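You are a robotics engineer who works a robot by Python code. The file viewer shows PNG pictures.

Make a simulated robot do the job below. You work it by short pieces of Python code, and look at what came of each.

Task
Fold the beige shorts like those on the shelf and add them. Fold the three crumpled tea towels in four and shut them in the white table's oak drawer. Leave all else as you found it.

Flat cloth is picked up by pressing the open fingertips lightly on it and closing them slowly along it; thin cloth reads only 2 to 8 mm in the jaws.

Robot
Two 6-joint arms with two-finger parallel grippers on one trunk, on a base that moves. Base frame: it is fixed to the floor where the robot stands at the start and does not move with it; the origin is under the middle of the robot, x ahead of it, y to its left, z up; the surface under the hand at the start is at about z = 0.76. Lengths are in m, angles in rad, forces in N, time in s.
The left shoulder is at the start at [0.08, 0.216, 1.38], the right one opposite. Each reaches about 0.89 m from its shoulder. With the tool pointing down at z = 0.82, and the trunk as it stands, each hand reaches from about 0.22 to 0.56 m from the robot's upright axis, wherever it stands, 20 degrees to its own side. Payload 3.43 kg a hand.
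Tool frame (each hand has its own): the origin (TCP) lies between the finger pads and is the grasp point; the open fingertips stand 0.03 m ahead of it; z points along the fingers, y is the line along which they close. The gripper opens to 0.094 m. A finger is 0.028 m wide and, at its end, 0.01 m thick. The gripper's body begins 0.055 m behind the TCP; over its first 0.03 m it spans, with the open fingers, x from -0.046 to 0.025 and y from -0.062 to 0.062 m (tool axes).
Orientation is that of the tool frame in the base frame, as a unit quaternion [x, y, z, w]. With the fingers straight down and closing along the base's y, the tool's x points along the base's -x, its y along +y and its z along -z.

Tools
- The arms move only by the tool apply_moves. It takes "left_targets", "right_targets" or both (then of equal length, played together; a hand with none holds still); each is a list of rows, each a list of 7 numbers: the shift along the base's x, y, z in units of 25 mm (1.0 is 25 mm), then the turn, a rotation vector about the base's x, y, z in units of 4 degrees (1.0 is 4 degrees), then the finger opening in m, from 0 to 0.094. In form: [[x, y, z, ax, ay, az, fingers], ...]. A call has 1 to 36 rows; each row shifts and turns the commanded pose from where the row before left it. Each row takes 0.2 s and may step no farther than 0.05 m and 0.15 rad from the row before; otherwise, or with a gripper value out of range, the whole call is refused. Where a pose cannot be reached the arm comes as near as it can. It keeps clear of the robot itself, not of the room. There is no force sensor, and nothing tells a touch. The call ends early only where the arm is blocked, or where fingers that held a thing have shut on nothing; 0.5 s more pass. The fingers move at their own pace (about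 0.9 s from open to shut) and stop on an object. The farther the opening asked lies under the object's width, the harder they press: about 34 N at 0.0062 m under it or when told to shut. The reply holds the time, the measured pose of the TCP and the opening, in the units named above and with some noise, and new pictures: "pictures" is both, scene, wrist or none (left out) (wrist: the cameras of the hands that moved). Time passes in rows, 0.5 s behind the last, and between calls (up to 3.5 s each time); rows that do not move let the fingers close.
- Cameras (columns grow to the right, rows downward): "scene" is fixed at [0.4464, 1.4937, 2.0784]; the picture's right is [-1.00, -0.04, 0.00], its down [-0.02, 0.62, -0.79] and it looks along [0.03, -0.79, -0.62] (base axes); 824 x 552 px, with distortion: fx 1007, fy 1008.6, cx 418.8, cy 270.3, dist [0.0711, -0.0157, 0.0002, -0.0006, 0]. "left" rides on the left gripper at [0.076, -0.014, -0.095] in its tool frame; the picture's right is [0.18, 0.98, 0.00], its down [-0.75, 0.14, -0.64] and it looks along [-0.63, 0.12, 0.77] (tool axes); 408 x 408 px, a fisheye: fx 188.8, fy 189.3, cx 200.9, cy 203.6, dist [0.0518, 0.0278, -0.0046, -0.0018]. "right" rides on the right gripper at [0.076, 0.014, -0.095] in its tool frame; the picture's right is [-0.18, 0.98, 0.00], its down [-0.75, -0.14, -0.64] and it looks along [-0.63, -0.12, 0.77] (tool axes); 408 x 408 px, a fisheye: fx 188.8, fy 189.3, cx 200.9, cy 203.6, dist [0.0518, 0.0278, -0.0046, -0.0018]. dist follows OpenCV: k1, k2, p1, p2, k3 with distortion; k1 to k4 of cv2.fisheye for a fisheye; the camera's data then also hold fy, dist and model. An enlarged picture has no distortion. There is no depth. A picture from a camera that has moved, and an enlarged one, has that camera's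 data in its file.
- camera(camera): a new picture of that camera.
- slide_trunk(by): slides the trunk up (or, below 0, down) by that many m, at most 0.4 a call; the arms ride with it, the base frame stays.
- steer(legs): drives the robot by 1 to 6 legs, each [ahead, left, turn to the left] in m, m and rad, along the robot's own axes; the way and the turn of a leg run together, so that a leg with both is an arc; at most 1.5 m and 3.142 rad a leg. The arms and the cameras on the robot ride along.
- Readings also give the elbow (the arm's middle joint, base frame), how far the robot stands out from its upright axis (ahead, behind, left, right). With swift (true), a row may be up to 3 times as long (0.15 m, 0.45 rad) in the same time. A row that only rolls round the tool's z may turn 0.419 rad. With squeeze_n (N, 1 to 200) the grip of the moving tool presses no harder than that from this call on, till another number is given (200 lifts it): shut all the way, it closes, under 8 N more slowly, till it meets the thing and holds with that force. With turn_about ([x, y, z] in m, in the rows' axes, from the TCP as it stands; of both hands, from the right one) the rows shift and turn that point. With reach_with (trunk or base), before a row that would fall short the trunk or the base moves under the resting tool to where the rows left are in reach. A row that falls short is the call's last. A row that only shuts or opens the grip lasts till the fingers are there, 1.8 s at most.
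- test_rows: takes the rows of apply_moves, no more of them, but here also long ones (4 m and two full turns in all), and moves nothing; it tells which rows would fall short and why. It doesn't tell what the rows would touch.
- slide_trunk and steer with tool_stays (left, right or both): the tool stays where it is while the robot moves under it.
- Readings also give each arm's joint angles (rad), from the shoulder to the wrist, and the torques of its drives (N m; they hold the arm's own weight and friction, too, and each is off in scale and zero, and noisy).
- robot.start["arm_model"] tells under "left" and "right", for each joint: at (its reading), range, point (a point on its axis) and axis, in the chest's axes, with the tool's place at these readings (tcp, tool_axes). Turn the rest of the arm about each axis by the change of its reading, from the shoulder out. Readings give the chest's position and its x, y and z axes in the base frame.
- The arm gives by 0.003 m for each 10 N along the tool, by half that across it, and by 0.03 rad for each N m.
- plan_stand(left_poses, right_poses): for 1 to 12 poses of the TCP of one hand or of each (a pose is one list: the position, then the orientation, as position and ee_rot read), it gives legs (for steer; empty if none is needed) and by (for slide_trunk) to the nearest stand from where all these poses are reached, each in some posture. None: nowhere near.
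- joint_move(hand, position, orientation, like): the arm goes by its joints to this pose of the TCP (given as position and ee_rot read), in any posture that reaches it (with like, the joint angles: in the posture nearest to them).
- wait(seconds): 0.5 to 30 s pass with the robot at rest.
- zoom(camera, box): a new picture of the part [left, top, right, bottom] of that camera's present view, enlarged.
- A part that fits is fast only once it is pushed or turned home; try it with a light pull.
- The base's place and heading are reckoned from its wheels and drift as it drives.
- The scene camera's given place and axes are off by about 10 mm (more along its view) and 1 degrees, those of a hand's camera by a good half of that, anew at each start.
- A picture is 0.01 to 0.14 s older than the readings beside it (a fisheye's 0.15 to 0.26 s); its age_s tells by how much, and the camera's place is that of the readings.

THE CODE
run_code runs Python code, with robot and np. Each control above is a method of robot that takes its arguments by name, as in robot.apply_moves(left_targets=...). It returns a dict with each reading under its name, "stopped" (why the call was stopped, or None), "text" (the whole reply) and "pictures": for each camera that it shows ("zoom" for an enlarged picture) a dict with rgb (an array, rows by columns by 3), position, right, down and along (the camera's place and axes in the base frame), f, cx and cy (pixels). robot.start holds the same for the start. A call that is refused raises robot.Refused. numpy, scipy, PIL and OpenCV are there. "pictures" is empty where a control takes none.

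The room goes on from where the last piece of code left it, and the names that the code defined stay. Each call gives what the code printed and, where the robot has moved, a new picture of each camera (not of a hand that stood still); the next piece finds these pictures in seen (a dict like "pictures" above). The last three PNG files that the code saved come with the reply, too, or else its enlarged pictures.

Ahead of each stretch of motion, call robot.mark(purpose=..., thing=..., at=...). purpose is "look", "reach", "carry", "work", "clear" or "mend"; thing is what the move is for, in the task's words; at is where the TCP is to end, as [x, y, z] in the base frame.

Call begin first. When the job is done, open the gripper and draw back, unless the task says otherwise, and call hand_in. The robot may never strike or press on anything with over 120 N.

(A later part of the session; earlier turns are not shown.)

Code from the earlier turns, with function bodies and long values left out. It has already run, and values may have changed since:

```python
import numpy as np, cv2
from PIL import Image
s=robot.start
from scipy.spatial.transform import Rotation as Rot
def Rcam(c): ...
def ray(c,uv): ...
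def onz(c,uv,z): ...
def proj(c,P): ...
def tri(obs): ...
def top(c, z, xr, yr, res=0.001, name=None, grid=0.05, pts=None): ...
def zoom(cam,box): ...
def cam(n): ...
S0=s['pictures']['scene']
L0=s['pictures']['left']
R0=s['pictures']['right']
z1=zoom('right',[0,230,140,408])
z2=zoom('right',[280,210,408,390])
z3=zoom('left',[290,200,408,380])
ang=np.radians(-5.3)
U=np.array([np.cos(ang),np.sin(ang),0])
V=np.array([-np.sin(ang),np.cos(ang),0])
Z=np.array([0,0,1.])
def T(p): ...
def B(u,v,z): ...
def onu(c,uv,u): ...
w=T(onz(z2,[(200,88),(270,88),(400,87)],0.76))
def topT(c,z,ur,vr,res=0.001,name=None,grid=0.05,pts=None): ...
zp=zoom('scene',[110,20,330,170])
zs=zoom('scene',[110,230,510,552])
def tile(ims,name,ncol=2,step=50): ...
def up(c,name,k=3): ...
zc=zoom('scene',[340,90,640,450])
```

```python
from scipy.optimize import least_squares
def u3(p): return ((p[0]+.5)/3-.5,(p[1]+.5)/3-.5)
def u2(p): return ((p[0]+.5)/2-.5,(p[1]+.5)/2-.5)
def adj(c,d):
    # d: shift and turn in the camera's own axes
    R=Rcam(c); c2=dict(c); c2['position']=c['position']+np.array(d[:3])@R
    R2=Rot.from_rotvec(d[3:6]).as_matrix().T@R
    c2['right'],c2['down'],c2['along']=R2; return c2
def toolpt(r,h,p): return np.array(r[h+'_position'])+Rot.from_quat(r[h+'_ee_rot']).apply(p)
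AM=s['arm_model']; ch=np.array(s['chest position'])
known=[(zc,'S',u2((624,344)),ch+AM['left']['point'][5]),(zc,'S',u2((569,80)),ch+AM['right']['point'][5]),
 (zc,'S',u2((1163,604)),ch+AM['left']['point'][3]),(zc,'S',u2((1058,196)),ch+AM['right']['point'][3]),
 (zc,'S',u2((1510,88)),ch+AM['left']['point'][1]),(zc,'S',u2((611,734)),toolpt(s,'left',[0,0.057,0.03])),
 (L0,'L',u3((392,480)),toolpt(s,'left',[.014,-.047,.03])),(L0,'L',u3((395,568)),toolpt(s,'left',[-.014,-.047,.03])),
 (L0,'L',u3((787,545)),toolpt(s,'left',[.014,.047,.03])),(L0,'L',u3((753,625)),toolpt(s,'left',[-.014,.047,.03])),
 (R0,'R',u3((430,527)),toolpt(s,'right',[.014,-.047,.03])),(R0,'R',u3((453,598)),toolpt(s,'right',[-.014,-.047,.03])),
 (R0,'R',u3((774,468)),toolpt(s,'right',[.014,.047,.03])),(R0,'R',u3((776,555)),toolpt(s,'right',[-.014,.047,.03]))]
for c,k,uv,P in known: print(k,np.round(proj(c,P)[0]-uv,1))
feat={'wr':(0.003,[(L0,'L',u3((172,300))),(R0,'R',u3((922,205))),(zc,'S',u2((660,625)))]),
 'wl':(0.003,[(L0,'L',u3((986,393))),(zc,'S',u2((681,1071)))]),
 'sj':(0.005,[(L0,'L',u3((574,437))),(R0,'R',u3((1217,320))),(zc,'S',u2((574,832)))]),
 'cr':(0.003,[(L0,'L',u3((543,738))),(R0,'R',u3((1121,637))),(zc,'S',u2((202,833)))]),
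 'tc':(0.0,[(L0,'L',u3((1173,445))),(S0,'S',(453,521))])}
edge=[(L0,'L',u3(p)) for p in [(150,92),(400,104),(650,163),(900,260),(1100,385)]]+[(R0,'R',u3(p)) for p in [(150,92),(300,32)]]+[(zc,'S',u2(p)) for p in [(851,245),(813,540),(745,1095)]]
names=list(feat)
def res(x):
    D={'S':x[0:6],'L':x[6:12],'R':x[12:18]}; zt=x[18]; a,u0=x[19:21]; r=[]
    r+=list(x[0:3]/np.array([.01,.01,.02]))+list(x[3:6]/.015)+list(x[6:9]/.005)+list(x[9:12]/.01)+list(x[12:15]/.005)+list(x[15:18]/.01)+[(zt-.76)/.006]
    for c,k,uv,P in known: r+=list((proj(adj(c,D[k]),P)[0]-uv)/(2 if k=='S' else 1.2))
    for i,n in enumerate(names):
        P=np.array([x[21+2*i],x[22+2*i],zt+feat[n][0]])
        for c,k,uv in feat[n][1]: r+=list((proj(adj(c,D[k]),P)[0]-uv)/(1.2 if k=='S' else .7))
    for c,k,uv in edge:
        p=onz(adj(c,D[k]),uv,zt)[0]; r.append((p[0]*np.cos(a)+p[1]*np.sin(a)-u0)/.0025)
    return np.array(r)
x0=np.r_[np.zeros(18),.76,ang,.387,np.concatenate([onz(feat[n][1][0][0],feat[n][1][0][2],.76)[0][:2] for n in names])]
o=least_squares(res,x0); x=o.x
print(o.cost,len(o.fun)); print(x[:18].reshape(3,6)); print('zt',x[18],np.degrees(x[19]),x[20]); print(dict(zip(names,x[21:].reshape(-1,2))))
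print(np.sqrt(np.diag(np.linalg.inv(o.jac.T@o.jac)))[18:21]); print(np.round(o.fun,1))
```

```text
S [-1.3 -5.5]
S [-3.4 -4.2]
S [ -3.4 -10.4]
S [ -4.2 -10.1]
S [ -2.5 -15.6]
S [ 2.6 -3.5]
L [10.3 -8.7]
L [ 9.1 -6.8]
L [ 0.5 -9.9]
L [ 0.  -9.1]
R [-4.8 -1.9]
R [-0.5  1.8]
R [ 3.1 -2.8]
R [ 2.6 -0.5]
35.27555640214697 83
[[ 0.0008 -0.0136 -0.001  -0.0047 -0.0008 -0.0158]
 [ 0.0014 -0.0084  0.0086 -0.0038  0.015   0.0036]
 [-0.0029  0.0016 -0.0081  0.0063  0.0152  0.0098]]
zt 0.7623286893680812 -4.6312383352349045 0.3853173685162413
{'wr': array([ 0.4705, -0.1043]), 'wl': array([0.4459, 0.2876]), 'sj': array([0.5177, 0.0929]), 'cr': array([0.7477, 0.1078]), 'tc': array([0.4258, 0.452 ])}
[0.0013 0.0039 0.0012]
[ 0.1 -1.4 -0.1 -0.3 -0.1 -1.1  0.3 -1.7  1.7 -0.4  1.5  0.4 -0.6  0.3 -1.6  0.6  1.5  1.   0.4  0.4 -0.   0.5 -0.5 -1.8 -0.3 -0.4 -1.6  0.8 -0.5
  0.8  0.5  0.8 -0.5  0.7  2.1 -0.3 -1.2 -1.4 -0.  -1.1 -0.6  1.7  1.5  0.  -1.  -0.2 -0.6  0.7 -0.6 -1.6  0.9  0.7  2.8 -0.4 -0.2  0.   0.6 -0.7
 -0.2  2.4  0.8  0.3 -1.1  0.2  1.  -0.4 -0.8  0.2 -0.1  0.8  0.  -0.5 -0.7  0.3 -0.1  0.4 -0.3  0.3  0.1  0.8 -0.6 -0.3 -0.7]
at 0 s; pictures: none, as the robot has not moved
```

```python
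CAL={'scene':x[0:6].copy(),'left':x[6:12].copy(),'right':x[12:18].copy()}
ZT=0.761
ang=np.radians(-4.65); U=np.array([np.cos(ang),np.sin(ang),0]);V=np.array([-np.sin(ang),np.cos(ang),0])
def zoom(n,box): 
    c=adj(robot.zoom(camera=n,box=list(box))['pictures']['zoom'],CAL[n]); c['name']=n; return c
def cam(n): return adj(robot.camera(camera=n)['pictures'][n],CAL[n])
S0c=adj(S0,CAL['scene']);L0c=adj(L0,CAL['left']);R0c=adj(R0,CAL['right']);zsc=adj(zs,CAL['scene']);zpc=adj(zp,CAL['scene'])
print('anchor',tri([(L0c,u3((657,55))),(S0c,(540,541))]))
print('base front',onz(L0c,[u3((560,72)),u3((720,95))],0.1))
print('leg',T(onz(S0c,(475,380),0.0)),'side wall foot',T(onz(S0c,[(480,371),(670,392)],0.0)))
print('table right end',T(onz(S0c,[(330,141),(385,146)],ZT)))
print('shorts',onz(zsc,[(147,438),(190,250),(284,56),(385,62),(338,433),(638,360),(370,229),(215,209)],ZT+.003))
z1c=adj(z1,CAL['right']);z2c=adj(z2,CAL['right']);z3c=adj(z3,CAL['left'])
print('wall foot',T(onz(z2c,[(200,88),(270,88)],ZT)))
print('inner hems',onz(z2c,[(200,62),(160,66)],ZT))
for uw in (1.03,1.05,1.07):
    print(uw,'under',T(onu(z2c,[(160,362),(405,374)],uw)),T(onu(z1c,[(215,341)],uw)),'scene',T(onu(S0c,[(0,289),(184,44),(214,2)],uw)))
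for h in (1.13,1.15):
    print(h,'front edge top',T(onz(S0c,[(346,2),(294,113),(196,340),(100,550)],h)),'left cam',T(onz(z3c,[(310,386),(405,365)],h-0.02)))
# kinematics
IDX=[0,1,3,4,5,6]
def fk(h,q):
    m=AM[h]; R=np.eye(3); t=np.zeros(3); pts=[]
    for i in range(7):
        p=np.array(m['point'][i]); pts.append(R@p+t)
        if i==2: continue
        a=np.array(m['axis'][i]); a=a/np.linalg.norm(a); Ri=Rot.from_rotvec(a*(q[i]-m['at'][i])).as_matrix()
        t=R@(p-Ri@p)+t; R=R@Ri
    return R@np.array(m['tcp'])+t, R@np.array(m['tool_axes']).T, np.array(pts)
def ik(h,p,Rm,q0,stand):
    # stand = x, y, heading, chest z
    Rb=Rot.from_euler('z',stand[2]).as_matrix(); o=np.array([stand[0],stand[1],stand[3]])
    pl=Rb.T@(p-o); Rl=Rb.T@Rm; q=np.array(q0,float); m=AM[h]; rg=np.array(m['range'])
    for it in range(40):
        R=np.eye(3); t=np.zeros(3); ax=[];pp=[]
        for i in IDX:
            P=np.array(m['point'][i]); a=np.array(m['axis'][i]); a=a/np.linalg.norm(a); ax.append(R@a);pp.append(R@P+t)
            Ri=cv2.Rodrigues(a*(q[i]-m['at'][i]))[0]; t=R@(P-Ri@P)+t; R=R@Ri
        tp=R@np.array(m['tcp'])+t; Rt=R@np.array(m['tool_axes']).T
        e=np.r_[pl-tp,0.3*Rot.from_matrix(Rl@Rt.T).as_rotvec()]
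        if np.linalg.norm(e)<2e-4: break
        ax=np.array(ax);pp=np.array(pp); J=np.r_[np.cross(ax,tp-pp).T,0.3*ax.T]
        dq=J.T@np.linalg.solve(J@J.T+1e-4*np.eye(6),e); dq*=min(1,0.4/np.abs(dq).max())
        q[IDX]=np.clip(q[IDX]+dq,rg[IDX,0],rg[IDX,1])
    return q,float(np.linalg.norm(e)),pp@Rb.T+o if isinstance(pp,np.ndarray) else np.array(pp)@Rb.T+o
print(ik('left',np.array([.5,.2,.8]),Rot.from_quat([0,1,0,0]).as_matrix(),AM['left']['at'],(0,0,0,1.38)))
```

```text
anchor (array([0.2327, 0.1182, 0.276 ]), [0.0048075930476888665, 0.004807593047688825])
base front [[0.2446 0.0032 0.1   ]
 [0.2281 0.2238 0.1   ]]
leg [[ 0.4101 -0.6178  0.    ]] side wall foot [[ 0.3986 -0.6577  0.    ]
 [-0.1547 -0.6504  0.    ]]
table right end [[ 0.8161 -0.6435  0.761 ]
 [ 0.6748 -0.6407  0.761 ]]
shorts [[ 0.919   0.413   0.764 ]
 [ 0.9377  0.1539  0.764 ]
 [ 0.9012 -0.1928  0.764 ]
 [ 0.7743 -0.1887  0.764 ]
 [ 0.7355  0.3961  0.764 ]
 [ 0.4464  0.2842  0.764 ]
 [ 0.7477  0.1093  0.764 ]
 [ 0.9251  0.0878  0.764 ]]
wall foot [[1.0809 0.3258 0.761 ]
 [1.1093 0.5292 0.761 ]]
inner hems [[0.9539 0.1705 0.761 ]
 [0.9529 0.0831 0.761 ]]
1.03 under [[ 1.03   -0.035   1.1144]
 [ 1.03    0.2461  1.1198]] [[ 1.03  -0.571  1.105]] scene [[ 1.03    0.5074  1.187 ]
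 [ 1.03   -0.3043  1.1691]
 [ 1.03   -0.5166  1.1672]]
1.05 under [[ 1.05   -0.0292  1.1186]
 [ 1.05    0.2621  1.1241]] [[ 1.05   -0.5845  1.1088]] scene [[ 1.05    0.4788  1.1614]
 [ 1.05   -0.3559  1.1431]
 [ 1.05   -0.5742  1.1411]]
1.07 under [[ 1.07   -0.0234  1.1227]
 [ 1.07    0.278   1.1284]] [[ 1.07   -0.5981  1.1126]] scene [[ 1.07    0.4502  1.1358]
 [ 1.07   -0.4075  1.117 ]
 [ 1.07   -0.6318  1.115 ]]
1.13 front edge top [[ 0.763  -0.6492  1.13  ]
 [ 0.767  -0.1334  1.13  ]
 [ 0.7586  0.5121  1.13  ]
 [ 0.7584  0.864   1.13  ]] left cam [[0.6902 0.4812 1.11  ]
 [0.6851 0.6174 1.11  ]]
1.15 front edge top [[ 0.7539 -0.604   1.15  ]
 [ 0.7577 -0.099   1.15  ]
 [ 0.7496  0.533   1.15  ]
 [ 0.7494  0.8776  1.15  ]] left cam [[0.749  0.5565 1.13  ]
 [0.7429 0.721  1.13  ]]
(array([-0.0373,  0.1815,  0.    ,  1.4254, -0.0001, -1.6072,  0.0372]), 1.1923239449389149e-05, array([[0.0797, 0.2157, 1.4821],
       [0.0797, 0.2157, 1.3802],
       [0.1816, 0.2119, 1.0305],
       [0.2844, 0.208 , 0.9972],
       [0.5   , 0.2   , 1.005 ],
       [0.5   , 0.2   , 0.935 ]]))
at 0 s; pictures: none, as the robot has not moved
```

```python
from scipy.spatial.transform import Slerp
from scipy.interpolate import PchipInterpolator
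rad=np.radians
R_DOWN=Rot.from_quat([0,1,0,0])
def ori(yaw=0,tilt=0,roll=0,spin=0):
    # yaw about z; tilt: fingers lean ahead; roll: the top leans to the left; spin about the tool's own z (as a yaw when upright)
    return Rot.from_euler('z',rad(yaw))*Rot.from_euler('y',-rad(tilt))*Rot.from_euler('x',-rad(roll))*Rot.from_euler('z',rad(spin))*R_DOWN
def spheres(h,p,R,pp,g=0.094):
    sh,el,wr=pp[1],pp[2],pp[4]; S=[];N=[]
    for t in np.linspace(0.25,1,5): S.append([*(sh+(el-sh)*t),0.055]);N.append('upper')
    for t in np.linspace(0.15,1,7): S.append([*(el+(wr-el)*t),0.043]);N.append('fore')
    sy=-1 if h=='left' else 1
    for q,r,n in [((0,0,-.14),.04,'flange'),((0,.04,-.095),.027,'body'),((0,-.04,-.095),.027,'body'),((-.025,0,-.09),.027,'body'),((0,.045,-.068),.02,'body'),((0,-.045,-.068),.02,'body'),
                ((.08,.014*sy,-.105),.022,'cam'),((0,g/2+.008,-.03),.014,'finger'),((0,-g/2-.008,-.03),.014,'finger'),((0,g/2+.005,.0),.012,'finger'),((0,-g/2-.005,.0),.012,'finger')]:
        S.append([*(p+R.apply(q)),r]);N.append(n)
    return np.array(S),N
BOX={'table':((0.385,-0.65,0.6),(1.06,1.6,ZT)),'shelf':((0.75,-0.65,1.11),(1.06,1.6,1.147)),'wall':((1.05,-1,0),(1.5,2,3)),'side':((-1,-1.5,0),(1.5,-0.65,3)),
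     'tray':((0.71,0.49,0.7),(1.05,0.9,0.795)),'bluebin':((0.78,0.06,1.14),(1.05,0.47,1.23)),'greybin':((0.78,-0.62,1.14),(1.0,-0.37,1.22)),'bracket':((0.78,-0.6,1.09),(1.05,-0.57,1.12)),
     'shirts':((0.44,-0.63,0.7),(0.66,-0.41,0.80))}
def clear(S,N):
    P=T(S[:,:3]); best=(9,'','')
    for n,(lo,hi) in BOX.items():
        d=np.linalg.norm(np.maximum(np.maximum(np.array(lo)-P,P-np.array(hi)),0),axis=1)-S[:,3]
        if n=='table': d=np.where(np.array(N)=='finger',d+0.03,d)
        i=d.argmin()
        if d[i]<best[0]: best=(round(float(d[i]),3),n,N[i])
    return best
QN={'left':np.array([0,0.3,0,1.5,0,-1.3,0]),'right':np.array([0,0.3,0,1.5,0,-1.3,0])}
def check(Lp,Rp,stand,q0=None,verbose=True):
    # Lp,Rp: lists of (p,R,g) of equal length (or None)
    q={h:np.array((q0 or QN)[h],float) for h in ('left','right')}; out=[]; worst=9
    n=len(Lp or Rp)
    for i in range(n):
        SS={}; line='%2d '%i
        for h,P in (('left',Lp),('right',Rp)):
            if not P: continue
            p,R,g=P[i]; qq,e,pp=ik(h,np.array(p),R.as_matrix(),q[h],stand); dq=np.abs(qq-q[h]).max(); q[h]=qq
            S,N=spheres(h,np.array(p),R,pp,g); SS[h]=(S,N); c=clear(S,N); rg=np.array(AM[h]['range'])[IDX]
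            mg=np.minimum(qq[IDX]-rg[:,0],rg[:,1]-qq[IDX]).min()
            worst=min(worst,c[0],-e*3 if e>1e-3 else 9,mg*0.15)
            line+='%s e%.3f q%s dq%.2f m%.2f %s | '%(h[0],e,np.round(qq[IDX],2),dq,mg,c)
        if len(SS)==2:
            a,b=SS['left'][0],SS['right'][0]; D=np.linalg.norm(a[:,None,:3]-b[None,:,:3],axis=2)-a[:,3:]-b[:,3]; i1,i2=np.unravel_index(D.argmin(),D.shape)
            line+='arms %.3f %s/%s'%(D.min(),SS['left'][1][i1],SS['right'][1][i2]); worst=min(worst,D.min())
        if verbose is True or (verbose and (i%verbose==0 or i==n-1)): print(line)
    return worst,q
sa=rad(3.6); E1=np.array([np.cos(sa),np.sin(sa),0]);E2=np.array([-np.sin(sa),np.cos(sa),0]); SO=np.array([0.518,0.093,0])
def SP(s_,t_,z): return SO+E1*s_+E2*t_+Z*z
def tcp_at(tip,R): return np.array(tip)-R.apply([0,0,0.03])
def foldposes(tf=45,tn=10):
    Lp=[];Rp=[]
    for f,hh,ro,dt in [(-1,0,0,0),(-.5,.75,10,10),(0,1,20,15),(.5,.75,30,12),(1,.2,40,5)]:
        R=ori(3.6,tf+dt,ro); Lp.append((tcp_at(SP(.385,f*.28,ZT+.01+.14*hh),R),R,0.03))
        R=ori(3.6,tn+dt,ro); Rp.append((tcp_at(SP(-.025,f*.17,ZT+.005+.10*hh),R),R,0.03))
    return Lp,Rp
import itertools,time
t0=time.time(); resu=[]
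Lp,Rp=foldposes(45,15)
for xb,yb,hd,cz in itertools.product([.17,.21],[-.15,-.05,.05,.15],[0,-20,-40],[1.2,1.28,1.36]):
    st=(xb,yb,rad(hd),cz)
    w1=check(Lp[:2],Rp[:2],st,verbose=False)[0]
    resu.append((round(w1,3),round(check(Lp[3:],Rp[3:],st,verbose=False)[0],3),xb,yb,hd,cz))
print(sorted(resu,key=lambda r:-r[0])[:12]);print(sorted(resu,key=lambda r:-min(r[:2]))[:6]);print(time.time()-t0)
```

```text
[(0.027, np.float64(-0.07), 0.17, 0.15, -40, 1.28), (0.027, np.float64(-0.079), 0.21, 0.15, -40, 1.28), (np.float64(0.019), -0.219, 0.21, 0.05, -40, 1.36), (np.float64(0.015), -0.101, 0.21, 0.05, -20, 1.28), (np.float64(0.01), -0.086, 0.17, 0.05, -20, 1.28), (np.float64(0.007), -0.273, 0.17, 0.05, -40, 1.36), (np.float64(0.004), -0.097, 0.21, 0.05, -40, 1.28), (np.float64(0.002), -0.094, 0.17, 0.15, -40, 1.2), (np.float64(-0.01), -0.153, 0.17, 0.05, -40, 1.28), (np.float64(-0.011), -0.061, 0.17, 0.05, -40, 1.2), (-0.018, -0.171, 0.21, 0.15, -40, 1.2), (np.float64(-0.027), -0.413, 0.21, -0.05, -20, 1.36)]
[(np.float64(-0.011), -0.061, 0.17, 0.05, -40, 1.2), (0.027, np.float64(-0.07), 0.17, 0.15, -40, 1.28), (-0.056, np.float64(-0.07), 0.21, 0.15, -40, 1.36), (0.027, np.float64(-0.079), 0.21, 0.15, -40, 1.28), (np.float64(0.01), -0.086, 0.17, 0.05, -20, 1.28), (np.float64(0.002), -0.094, 0.17, 0.15, -40, 1.2)]
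4.487397909164429
at 0 s; pictures: none, as the robot has not moved
```

```python
def foldposes(tf,tn,yf0,yf1,rf=40,rn=40,yn0=0):
    F=[];Nn=[]
    for f,hh,ro,dt,w in [(-1,0,0,0,0),(-.5,.8,.25,10,.2),(0,1,.5,15,.5),(.5,.8,.75,12,.8),(1,.25,1,5,1)]:
        R=ori(3.6+yf0+(yf1-yf0)*w,tf+dt,ro*rf); F.append((tcp_at(SP(.385,f*.275,ZT+.003+.14*hh),R),R,0.03))
        R=ori(3.6+yn0*(1-w),tn+dt,ro*rn); Nn.append((tcp_at(SP(-.025,f*.165,ZT+.003+.10*hh),R),R,0.03))
    return F,Nn
t0=time.time()
for far in ('left','right'):
    resu=[]
    for xb,yb,hd,cz,tf,tn in itertools.product([.19],[-.05,.03,.1] if far=='left' else [-.15,-.08,0],[-5,-20,-35] if far=='left' else [-5,15,30],[1.22,1.3],[40,52],[5,25]):
        F,Nn=foldposes(tf,tn,-20,0) if far=='left' else foldposes(tf,tn,0,20,25)
        Lp,Rp=(F,Nn) if far=='left' else (Nn,F)
        w1=check(Lp[:2],Rp[:2],(xb,yb,rad(hd),cz),verbose=False)[0]
        if w1<0.01: continue
        for dy in (.15,.25):
            w2=check(Lp[3:],Rp[3:],(xb+0.065*dy,yb+dy,rad(hd),cz),verbose=False)[0]
            resu.append((round(float(w1),3),round(float(w2),3),xb,yb,hd,cz,tf,tn,dy))
    print(far); [print(r) for r in sorted(resu,key=lambda r:-min(r[:2]))[:10]]
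print(time.time()-t0)
```

```text
left
(0.033, -0.001, 0.19, 0.1, -35, 1.3, 40, 25, 0.25)
(0.031, -0.006, 0.19, 0.1, -35, 1.22, 40, 25, 0.25)
(0.013, -0.019, 0.19, 0.1, -35, 1.3, 40, 5, 0.25)
(0.021, -0.021, 0.19, 0.03, -20, 1.3, 40, 25, 0.25)
(0.021, -0.023, 0.19, 0.03, -20, 1.3, 40, 25, 0.15)
(0.033, -0.026, 0.19, 0.1, -35, 1.3, 40, 25, 0.15)
(0.013, -0.071, 0.19, 0.1, -35, 1.3, 40, 5, 0.15)
(0.031, -0.073, 0.19, 0.1, -35, 1.22, 40, 25, 0.15)
(0.019, -0.141, 0.19, 0.1, -20, 1.22, 40, 25, 0.25)
(0.012, -0.195, 0.19, 0.03, -20, 1.22, 40, 25, 0.15)
right
(0.028, 0.007, 0.19, -0.15, 30, 1.3, 40, 5, 0.25)
(0.033, 0.007, 0.19, -0.15, 30, 1.3, 40, 25, 0.25)
(0.029, 0.007, 0.19, -0.08, 15, 1.3, 40, 5, 0.25)
(0.028, 0.007, 0.19, -0.08, 15, 1.3, 40, 25, 0.25)
(0.015, 0.007, 0.19, -0.08, 30, 1.22, 40, 25, 0.15)
(0.015, 0.007, 0.19, -0.08, 30, 1.22, 40, 25, 0.25)
(0.031, 0.007, 0.19, -0.08, 30, 1.3, 40, 5, 0.25)
(0.033, 0.007, 0.19, -0.08, 30, 1.3, 40, 25, 0.25)
(0.015, -0.005, 0.19, 0, 15, 1.3, 40, 25, 0.25)
(0.026, -0.009, 0.19, 0, -5, 1.3, 40, 5, 0.25)
3.9508755207061768
at 0 s; pictures: none, as the robot has not moved
```

```python
F,Nn=foldposes(42,10,0,20,25)
for st in [(.19,-.05,rad(10),1.3),(.19,-.02,rad(3.6),1.3)]:
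    print(st)
    check(Nn[:3],F[:3],st); check(Nn[2:],F[2:],(st[0]+.015,st[1]+.25,st[2],st[3]))
a=topT(zsc,ZT+.003,(0.35,1.05),(-0.25,0.6),0.001,'a.png',0.05,pts=[T(SP(.385,-.275,0)),T(SP(.385,.275,0)),T(SP(-.025,-.165,0)),T(SP(-.025,.165,0))])
zt1=zoom('scene',[120,440,300,552])
```

```text
(0.19, -0.05, np.float64(0.17453292519943295), 1.3)
 0 l e0.000 q[-1.   -0.02  1.9  -0.14 -1.76  0.86] dq1.00 m0.25 (0.051, 'table', 'finger') | r e0.000 q[-0.    0.31  1.29 -0.1  -0.87  0.15] dq0.43 m1.13 (0.028, 'table', 'cam') | arms 0.053 fore/upper
 1 l e0.000 q[-0.79 -0.29  2.36 -0.08 -1.69  0.62] dq0.47 m0.20 (0.125, 'table', 'finger') | r e0.000 q[-0.33  0.36  1.47 -0.46 -1.04  0.49] dq0.36 m0.97 (0.051, 'shelf', 'fore') | arms 0.068 body/fore
 2 l e0.000 q[-0.24 -0.49  2.5   0.29 -1.53  0.11] dq0.55 m0.06 (0.14, 'table', 'finger') | r e0.000 q[-0.58  0.56  1.18 -0.76 -1.03  0.79] dq0.30 m0.97 (0.057, 'shelf', 'fore') | arms 0.091 body/fore
 0 l e0.000 q[-1.23 -0.08  2.18 -0.21 -1.58  0.98] dq1.23 m0.38 (0.14, 'table', 'finger') | r e0.000 q[-0.13  0.15  1.79 -0.33 -0.98  0.23] dq0.33 m0.77 (0.057, 'shelf', 'fore') | arms -0.026 body/fore
 1 l e0.000 q[-0.9  -0.37  2.32  0.13 -1.33  0.69] dq0.33 m0.24 (0.116, 'table', 'finger') | r e0.000 q[-0.43  0.3   1.51 -0.63 -1.05  0.53] dq0.31 m0.96 (0.085, 'shelf', 'fore') | arms 0.019 body/fore
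 2 l e0.000 q[-0.3  -0.49  2.18  0.66 -1.34  0.05] dq0.64 m0.39 (0.053, 'table', 'body') | r e0.000 q[-0.66  0.71  0.64 -0.91 -0.98  1.  ] dq0.87 m0.60 (0.006, 'tray', 'finger') | arms 0.093 body/fore
(0.19, -0.02, np.float64(0.06283185307179587), 1.3)
 0 l e0.000 q[-0.99 -0.02  1.89 -0.15 -1.77  0.95] dq0.99 m0.24 (0.051, 'table', 'finger') | r e0.000 q[-0.07  0.37  1.2  -0.06 -0.84  0.09] dq0.46 m1.16 (0.028, 'table', 'cam') | arms 0.037 fore/upper
 1 l e0.000 q[-0.83 -0.31  2.37 -0.13 -1.7   0.76] dq0.48 m0.20 (0.125, 'table', 'finger') | r e0.000 q[-0.38  0.39  1.42 -0.42 -1.    0.44] dq0.36 m1.01 (0.051, 'shelf', 'fore') | arms 0.057 body/fore
 2 l e0.000 q[-0.31 -0.57  2.54  0.21 -1.46  0.26] dq0.53 m0.03 (0.14, 'table', 'finger') | r e0.000 q[-0.63  0.58  1.15 -0.73 -0.99  0.75] dq0.31 m1.02 (0.057, 'shelf', 'fore') | arms 0.081 body/fore
 0 l e0.000 q[-1.22 -0.05  2.15 -0.26 -1.6   1.07] dq1.22 m0.40 (0.14, 'table', 'finger') | r e0.000 q[-0.18  0.2   1.73 -0.28 -0.95  0.17] dq0.35 m0.83 (0.057, 'shelf', 'fore') | arms -0.040 body/fore
 1 l e0.000 q[-0.95 -0.37  2.32  0.03 -1.31  0.85] dq0.32 m0.24 (0.116, 'table', 'finger') | r e0.000 q[-0.49  0.33  1.48 -0.59 -1.01  0.48] dq0.32 m1.00 (0.085, 'shelf', 'fore') | arms 0.006 body/fore
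 2 l e0.000 q[-0.35 -0.55  2.21  0.61 -1.22  0.17] dq0.67 m0.36 (0.053, 'table', 'body') | r e0.000 q[-0.72  0.73  0.61 -0.91 -0.93  0.98] dq0.87 m0.57 (0.006, 'tray', 'finger') | arms 0.089 body/fore
at 0 s; pictures: a.png
```

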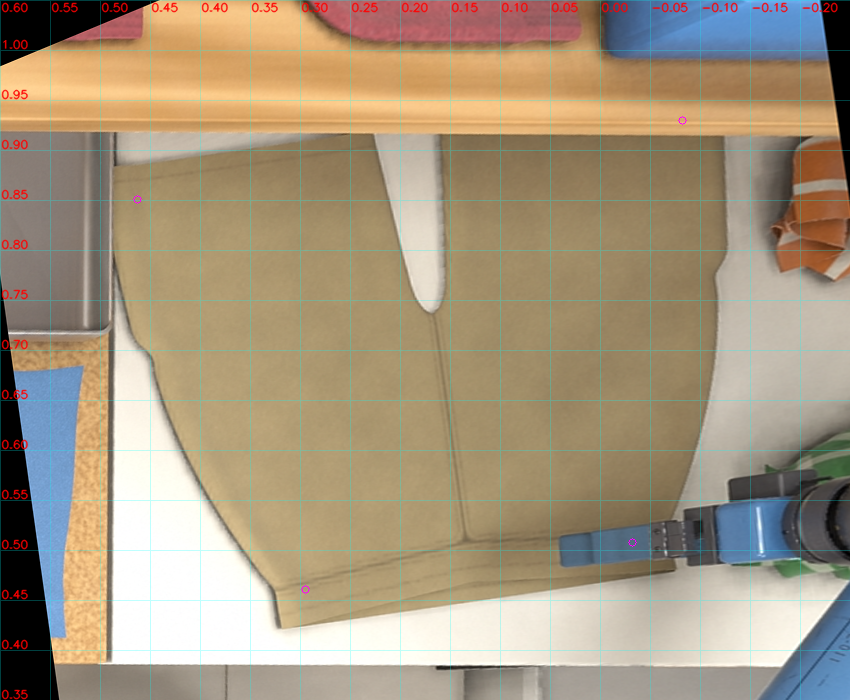

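```python
def foldposes(dy,tf=38,tn=15,yf0=5,yn0=-15,yf1=25,rf=30,rn=40):
    F=[];Nn=[]
    for tF,tN,hF,hN,w,ro in [(-.275,-.165,0,0,0,0),(-.2,-.14,.09,.06,.15,.15),(-dy/2,-dy/2,.135,.09,.5,.5),(dy/2,dy/2,.135,.09,.5,.5),(.2,.14,.10,.06,.8,.8),(.262,.155,.055,.025,1,1)]:
        R=ori(3.6+yf0+(yf1-yf0)*w,tf+5*np.sin(np.pi*w),ro*rf); F.append((tcp_at(SP(.385,tF,ZT+.003+hF),R),R,0.03))
        R=ori(3.6+yn0*(1-w),tn,ro*rn); Nn.append((tcp_at(SP(-.025,tN,ZT+.003+hN),R),R,0.03))
    return F,Nn
resu=[]
for yb,hd,cz,dy in itertools.product([-.16,-.12,-.08,-.04],[4,12,20,30],[1.28,1.33],[.18,.22,.26]):
    F,Nn=foldposes(dy); xb=.18
    w1=check(Nn[:3],F[:3],(xb,yb,rad(hd),cz),verbose=False)[0]
    w2=check(Nn[3:],F[3:],(xb-.063*dy,yb+dy,rad(hd),cz),verbose=False)[0]
    resu.append((round(float(w1),3),round(float(w2),3),yb,hd,cz,dy))
[print(r) for r in sorted(resu,key=lambda r:-min(r[:2])-.2*max(r[:2]))[:14]]
w1,w2,yb,hd,cz,dy=sorted(resu,key=lambda r:-min(r[:2])-.2*max(r[:2]))[0]
F,Nn=foldposes(dy);check(Nn[:3],F[:3],(xb,yb,rad(hd),cz));check(Nn[3:],F[3:],(xb-.063*dy,yb+dy,rad(hd),cz))
tile([zt1],'a.png',1)
```

```text
(0.004, 0.017, -0.08, 30, 1.28, 0.18)
(0.004, 0.017, -0.04, 20, 1.28, 0.18)
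(0.004, 0.017, -0.04, 30, 1.28, 0.18)
(0.004, 0.017, -0.04, 30, 1.33, 0.18)
(0.003, 0.021, -0.12, 20, 1.28, 0.26)
(0.003, 0.021, -0.12, 30, 1.28, 0.26)
(0.003, 0.021, -0.12, 30, 1.33, 0.26)
(0.003, 0.021, -0.08, 12, 1.28, 0.26)
(0.003, 0.021, -0.08, 20, 1.28, 0.26)
(0.003, 0.021, -0.08, 20, 1.33, 0.26)
(0.003, 0.021, -0.08, 30, 1.28, 0.26)
(0.003, 0.021, -0.08, 30, 1.33, 0.26)
(0.003, 0.021, -0.04, 12, 1.28, 0.26)
(0.003, 0.021, -0.04, 12, 1.33, 0.26)
 0 l e0.000 q[-1.13  0.05  1.86 -0.1  -1.67  0.38] dq1.13 m0.34 (0.05, 'table', 'finger') | r e0.000 q[ 0.41  0.19  1.56  0.03 -1.08 -0.04] dq0.41 m0.93 (0.038, 'table', 'cam') | arms 0.036 body/upper
 1 l e0.000 q[-1.01  0.04  2.06  0.02 -1.83  0.32] dq0.20 m0.18 (0.108, 'table', 'finger') | r e0.000 q[ 0.21  0.24  1.75 -0.16 -1.3   0.13] dq0.22 m0.71 (0.034, 'shelf', 'fore') | arms 0.037 body/upper
 2 l e0.000 q[-0.72 -0.02  2.2   0.33 -1.86  0.23] dq0.31 m0.15 (0.132, 'table', 'finger') | r e0.000 q[-0.07  0.37  1.67 -0.45 -1.38  0.31] dq0.29 m0.62 (0.004, 'shelf', 'fore') | arms 0.055 body/upper
 0 l e0.000 q[-0.72 -0.02  2.2   0.33 -1.86  0.23] dq0.72 m0.15 (0.132, 'table', 'finger') | r e0.000 q[-0.07  0.37  1.67 -0.45 -1.38  0.31] dq0.45 m0.63 (0.017, 'shelf', 'fore') | arms 0.055 body/upper
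 1 l e0.000 q[-0.43 -0.1   2.11  0.59 -1.76  0.03] dq0.29 m0.25 (0.095, 'table', 'finger') | r e0.000 q[-0.28  0.57  1.22 -0.67 -1.32  0.55] dq0.44 m0.69 (0.059, 'shelf', 'fore') | arms 0.077 body/upper
 2 l e0.000 q[-0.3  -0.13  1.97  0.73 -1.67 -0.12] dq0.14 m0.33 (0.053, 'table', 'body') | r e0.000 q[-0.37  0.82  0.61 -0.81 -1.17  0.81] dq0.61 m0.58 (0.029, 'tray', 'finger') | arms 0.122 body/fore
at 0 s; pictures: a.png
```

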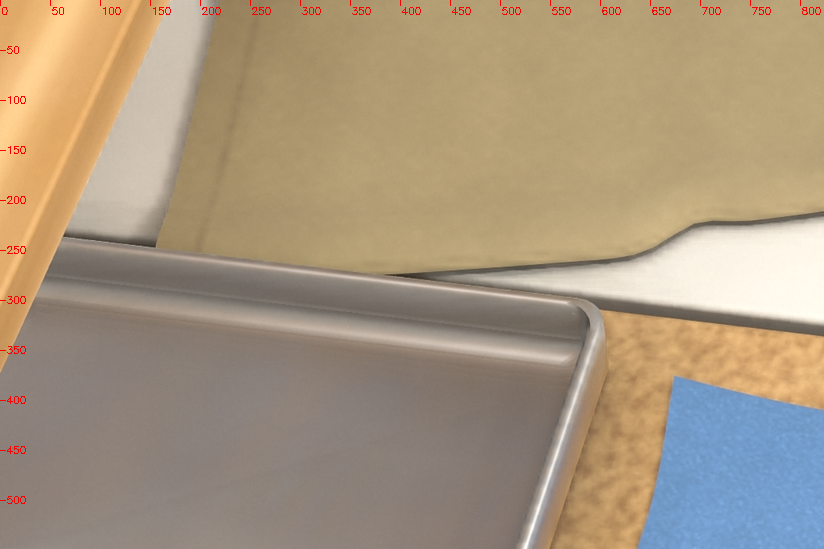

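```python
HANDS=('left','right')
ST={'r':s}
CMD={h:(np.array(s[h+'_position']),Rot.from_quat(s[h+'_ee_rot']),0.094) for h in HANDS}
def meas(h): r=ST['r']; return np.array(r[h+'_position']),Rot.from_quat(r[h+'_ee_rot'])
def stand(): r=ST['r']; a=r['robot x, y, heading']; return (a[0],a[1],a[2],r['chest position'][2])
def qnow(): return {h:np.array(ST['r'][h+'_joint angles']) for h in HANDS}
def sync(hs=HANDS):
    for h in hs: CMD[h]=(*meas(h),CMD[h][2])
def tip(h): p,R=meas(h); return p+R.apply([0,0,.03])
def show(r=None):
    r=r or ST['r']
    print('t',r['t'],'stopped',r['stopped'],'stand',np.round(stand(),4))
    for h in HANDS:
        p,R=meas(h); print(h,'p',p,'T',T(p),'err',np.round((p-CMD[h][0])*1000,1),'rot',np.round(np.degrees((R*CMD[h][1].inv()).as_rotvec()),1),'g',r[h+'_grip_width'],'q',np.round(np.array(r[h+'_joint angles'])[IDX],2),'tq',np.array(r[h+'_joint torques'])[IDX])
def path(L=None,R=None,v=0.04,w=0.12,dg=0.02,ease=True,n=None,lin=False):
    # L,R: waypoints (p,Rot,g); None entries keep the value before. Gives poses for each row.
    W={}
    for h,wp in (('left',L),('right',R)):
        if wp is None: continue
        a=[CMD[h]]
        for p,r,g in wp: a.append((a[-1][0] if p is None else np.array(p,float),a[-1][1] if r is None else r,a[-1][2] if g is None else g))
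        W[h]=a
    m=len(next(iter(W.values()))); assert all(len(a)==m for a in W.values())
    v_=np.broadcast_to(v,m-1)
    d=[max(max(np.linalg.norm(a[i+1][0]-a[i][0])/v_[i],(a[i+1][1]*a[i][1].inv()).magnitude()/w,abs(a[i+1][2]-a[i][2])/dg,1e-3) for a in W.values()) for i in range(m-1)]
    tk=np.r_[0,np.cumsum(d)]; N=n or int(np.ceil(tk[-1]+(1.5 if ease else 0)-1e-6))
    while True:
        sp=np.ones(N)
        if ease and N>=4: sp[0]=sp[-1]=0.4; sp[1]=sp[-2]=0.85
        ts=np.clip(np.cumsum(sp)/sp.sum()*tk[-1],0,tk[-1]); out={}; ok=True
        for h,a in W.items():
            P=np.array([k[0] for k in a]); Q=np.array([k[1].as_quat() for k in a])
            for i in range(1,m):
                if Q[i]@Q[i-1]<0: Q[i]*=-1
            Pi=np.stack([np.interp(ts,tk,P[:,j]) for j in range(3)],1) if lin else PchipInterpolator(tk,P)(ts)
            Ri=Slerp(tk,Rot.from_quat(Q))(ts); G=np.interp(ts,tk,[k[2] for k in a])
            out[h]=[(Pi[i],Ri[i],float(G[i])) for i in range(N)]
            pr=a[0]
            for k in out[h]:
                if np.linalg.norm(k[0]-pr[0])>0.0495 or (k[1]*pr[1].inv()).magnitude()>0.148: ok=False
                pr=k
        if ok: return out
        N+=1
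def rows(h,poses,start=None):
    pr=start or CMD[h]; o=[]
    for k in poses:
        o.append([float(x) for x in [*((k[0]-pr[0])/.025),*(np.degrees((k[1]*pr[1].inv()).as_rotvec())/4),np.clip(k[2],0,.094)]]); pr=k
    return o
def cat(*Ps):
    return {h:sum((P[h] for P in Ps),[]) for h in Ps[0]}
def chk(P,verbose=4,st=None,q0=None):
    n=len(next(iter(P.values()))); hold=lambda h:[CMD[h]]*n
    w,q=check(P.get('left') or hold('left'),P.get('right') or hold('right'),st or stand(),q0 or qnow(),verbose); print('rows',n,'worst',round(float(w),3)); return w,q
def play(P,**kw):
    n=len(next(iter(P.values()))); i=0
    while i<n:
        m=n-i if n-i<=36 else int(np.ceil((n-i)/np.ceil((n-i)/36)))
        a={h+'_targets':rows(h,P[h][i:i+m]) for h in P}
        r=robot.apply_moves(**a,**kw); ST['r']=r
        for h in P: CMD[h]=P[h][i+m-1]
        i+=m
        if r['stopped']: print('STOPPED',r['stopped']); print(r['text']); sync(); return r
    return r
def test(P):
    r=robot.test_rows(**{h+'_targets':rows(h,P[h][:36]) for h in P}); print(r['text'])
def ride(fn,**kw):
    old={h:meas(h) for h in HANDS}; r=fn(**kw); ST['r']=r; sync()
    if r['stopped']: print('STOPPED',r['stopped'],r['text'])
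    return r
def leg_to(x,y,hd):
    a=stand(); d=np.array([x-a[0],y-a[1]]); th=hd-a[2]; c,s_=np.cos(a[2]),np.sin(a[2]); l=np.array([c*d[0]+s_*d[1],-s_*d[0]+c*d[1]])
    if abs(th)>1e-4:
        M=np.array([[np.sin(th),-(1-np.cos(th))],[1-np.cos(th),np.sin(th)]])/th; l=np.linalg.solve(M,l)
    return [float(l[0]),float(l[1]),float(th)]
def back(pose,st1,st0=None):
    # the pose now, that becomes 'pose' once the robot has gone to stand st1
    st0=st0 or stand(); D=Rot.from_euler('z',st0[2]-st1[2]); o0=np.array([st0[0],st0[1],st0[3]]);o1=np.array([st1[0],st1[1],st1[3]])
    return (D.apply(np.array(pose[0])-o1)+o0,D*pose[1],pose[2])
def mark(p,t,at): robot.mark(purpose=p,thing=t,at=[float(a) for a in at])
st1=(0.18,-0.08,rad(12),1.28)
RF=ori(5,42); RN=ori(0,15)
preF=(tcp_at(SP(.36,-.275,ZT+.085),RF),RF,0.055); preN=(tcp_at(SP(-.025,-.16,ZT+.085),RN),RN,0.055)
check([preN],[preF],st1)
P=path([back(preN,st1)],[back(preF,st1)]); chk(P); test(P); print(back(preN,st1)[0],back(preF,st1)[0],leg_to(*st1[:3]))
```

```text
0 l e0.000 q[-0.96 -0.    2.2  -0.2  -1.99  0.66] dq0.96 m0.01 (0.132, 'table', 'finger') | r e0.000 q[-0.02  0.28  1.65 -0.1  -1.21  0.14] dq0.15 m0.80 (0.046, 'shelf', 'fore') | arms 0.055 body/fore
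 0 l e0.000 q[-0.31  0.22  1.8  -0.   -2.    0.3 ] dq0.05 m0.00 (0.19, 'table', 'finger') | r e0.000 q[ 0.06  0.31  1.57 -0.   -1.84 -0.05] dq0.03 m0.16 (0.149, 'shelf', 'fore') | arms 0.208 body/body
 4 l e0.000 q[-0.68  0.03  2.12 -0.09 -2.    0.5 ] dq0.11 m0.01 (0.216, 'table', 'finger') | r e0.000 q[ 0.01  0.29  1.67 -0.04 -1.48  0.06] dq0.11 m0.53 (0.124, 'shelf', 'body') | arms 0.112 body/fore
 7 l e0.000 q[-0.96 -0.    2.2  -0.2  -1.99  0.66] dq0.05 m0.01 (0.241, 'table', 'finger') | r e0.000 q[-0.02  0.28  1.65 -0.1  -1.21  0.14] dq0.05 m0.80 (0.099, 'shelf', 'body') | arms 0.055 body/fore
rows 8 worst 0.0
every row is in reach
[ 0.3126 -0.0548  0.9746] [ 0.6643 -0.2239  0.9679] [0.16934348699997906, -0.0976814462580303, 0.20943951023931956]
at 0 s; pictures: scene
```

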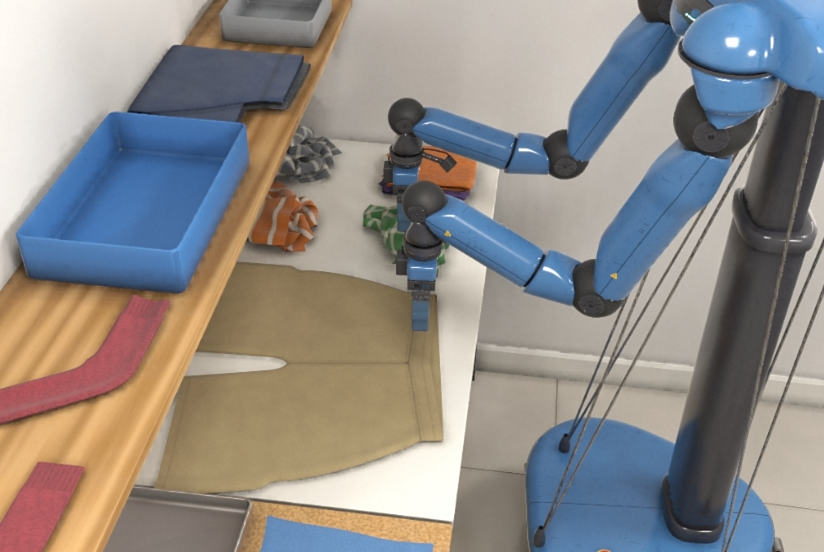

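```python
RN=ori(0,24)
preN=(tcp_at(SP(-.025,-.16,ZT+.085),RN),RN,0.055)
print(check([preN],[preF],st1)[0])
P=path([back(preN,st1)],[back(preF,st1)]); chk(P,8)
mark('reach','beige shorts',preF[0])
play(P); show()
ride(robot.slide_trunk,by=float(st1[3]-stand()[3])); show()
ride(robot.steer,legs=[leg_to(*st1[:3])]); show()
```

```text
0 l e0.000 q[-1.05 -0.09  2.24 -0.32 -1.85  0.7 ] dq1.05 m0.15 (0.13, 'table', 'finger') | r e0.000 q[-0.02  0.28  1.65 -0.1  -1.21  0.14] dq0.15 m0.80 (0.046, 'shelf', 'fore') | arms 0.055 body/upper
0.0231394548195041
 0 l e0.000 q[-0.31  0.21  1.81 -0.01 -2.    0.3 ] dq0.06 m0.01 (0.19, 'table', 'finger') | r e0.000 q[ 0.06  0.31  1.57 -0.   -1.84 -0.05] dq0.03 m0.16 (0.149, 'shelf', 'fore') | arms 0.208 finger/body
 7 l e0.000 q[-1.05 -0.09  2.24 -0.32 -1.85  0.7 ] dq0.06 m0.15 (0.241, 'table', 'finger') | r e0.000 q[-0.02  0.28  1.65 -0.1  -1.21  0.14] dq0.05 m0.80 (0.099, 'shelf', 'body') | arms 0.055 body/upper
rows 8 worst 0.002
t 2.6 stopped None stand [ 0.0017 -0.0007  0.      1.3796]
left p [ 0.3077 -0.0543  0.9732] T [ 0.3111 -0.0292  0.9732] err [-0.5 -0.5  0.2] rot [-0.2 -0.1  0.2] g 0.0544 q [-1.05 -0.09  2.24 -0.32 -1.85  0.7 ] tq [ 0.96  5.11  8.09 -0.27  0.4   0.05]
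right p [ 0.664  -0.2233  0.9681] T [ 0.6799 -0.1687  0.9681] err [-0.3  0.6  0.2] rot [ 0.  -0.  -0.1] g 0.054 q [-0.02  0.29  1.65 -0.1  -1.21  0.14] tq [ 0.63 14.68  7.56  0.07  0.86 -0.09]
t 4.3 stopped None stand [ 0.0017 -0.0007  0.      1.2801]
left p [ 0.3081 -0.054   0.8744] T [ 0.3115 -0.0288  0.8744] err [0. 0. 0.] rot [0. 0. 0.] g 0.0544 q [-1.04 -0.08  2.24 -0.32 -1.85  0.7 ] tq [ 1.    4.8   7.7  -0.27  0.53  0.15]
right p [ 0.6642 -0.2235  0.8692] T [ 0.6801 -0.1689  0.8692] err [0. 0. 0.] rot [0. 0. 0.] g 0.054 q [-0.02  0.29  1.65 -0.1  -1.21  0.14] tq [ 0.11 13.82  7.71  0.01  0.92 -0.06]
t 6.9 stopped None stand [ 0.1809 -0.0812  0.212   1.2801]
left p [ 0.4943 -0.0702  0.8736] T [ 0.4984 -0.0299  0.8736] err [0. 0. 0.] rot [0. 0. 0.] g 0.0544 q [-1.04 -0.09  2.24 -0.32 -1.85  0.7 ] tq [ 0.86  5.09  7.92 -0.29  0.33  0.09]
right p [ 0.8781 -0.1607  0.8678] T [ 0.8882 -0.089   0.8678] err [0. 0. 0.] rot [0. 0. 0.] g 0.054 q [-0.02  0.29  1.65 -0.1  -1.21  0.14] tq [ 0.23 14.26  7.7   0.06  0.79 -0.06]
at 7 s; pictures: scene, right, left
```

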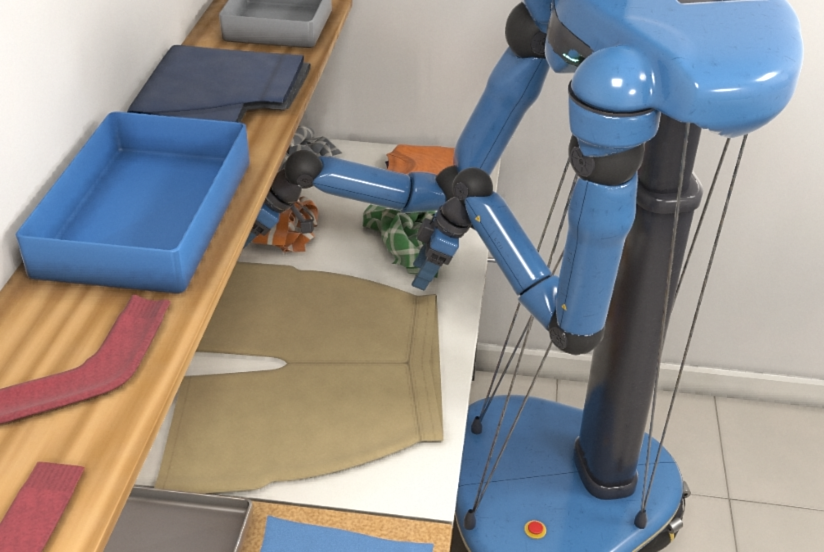

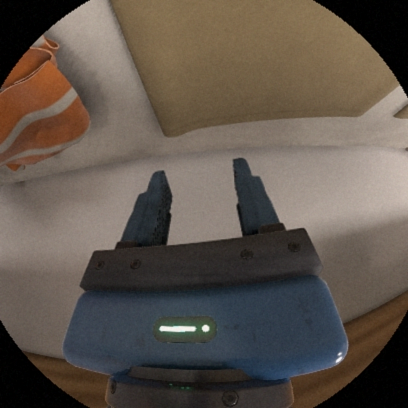

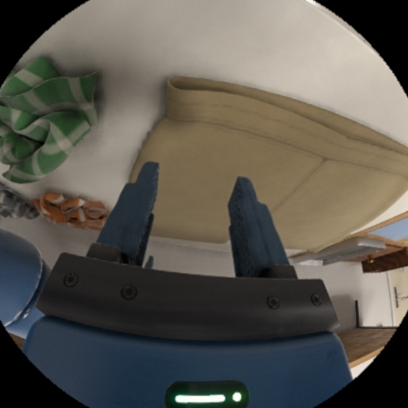

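```python
L1=cam('left');R1=cam('right');S1=cam('scene'); r1=ST['r']
a=top(L1,ZT+.004,(0.38,0.72),(-0.2,0.15),0.0007,None,0.02)
b=top(R1,ZT+.004,(0.74,1.08),(-0.27,0.08),0.0007,None,0.02)
tile([a,b],'a.png',2,0)
up(L1,'b.png');up(R1,'c.png')
```

```text
at 7 s; pictures: a.png, b.png, c.png
```

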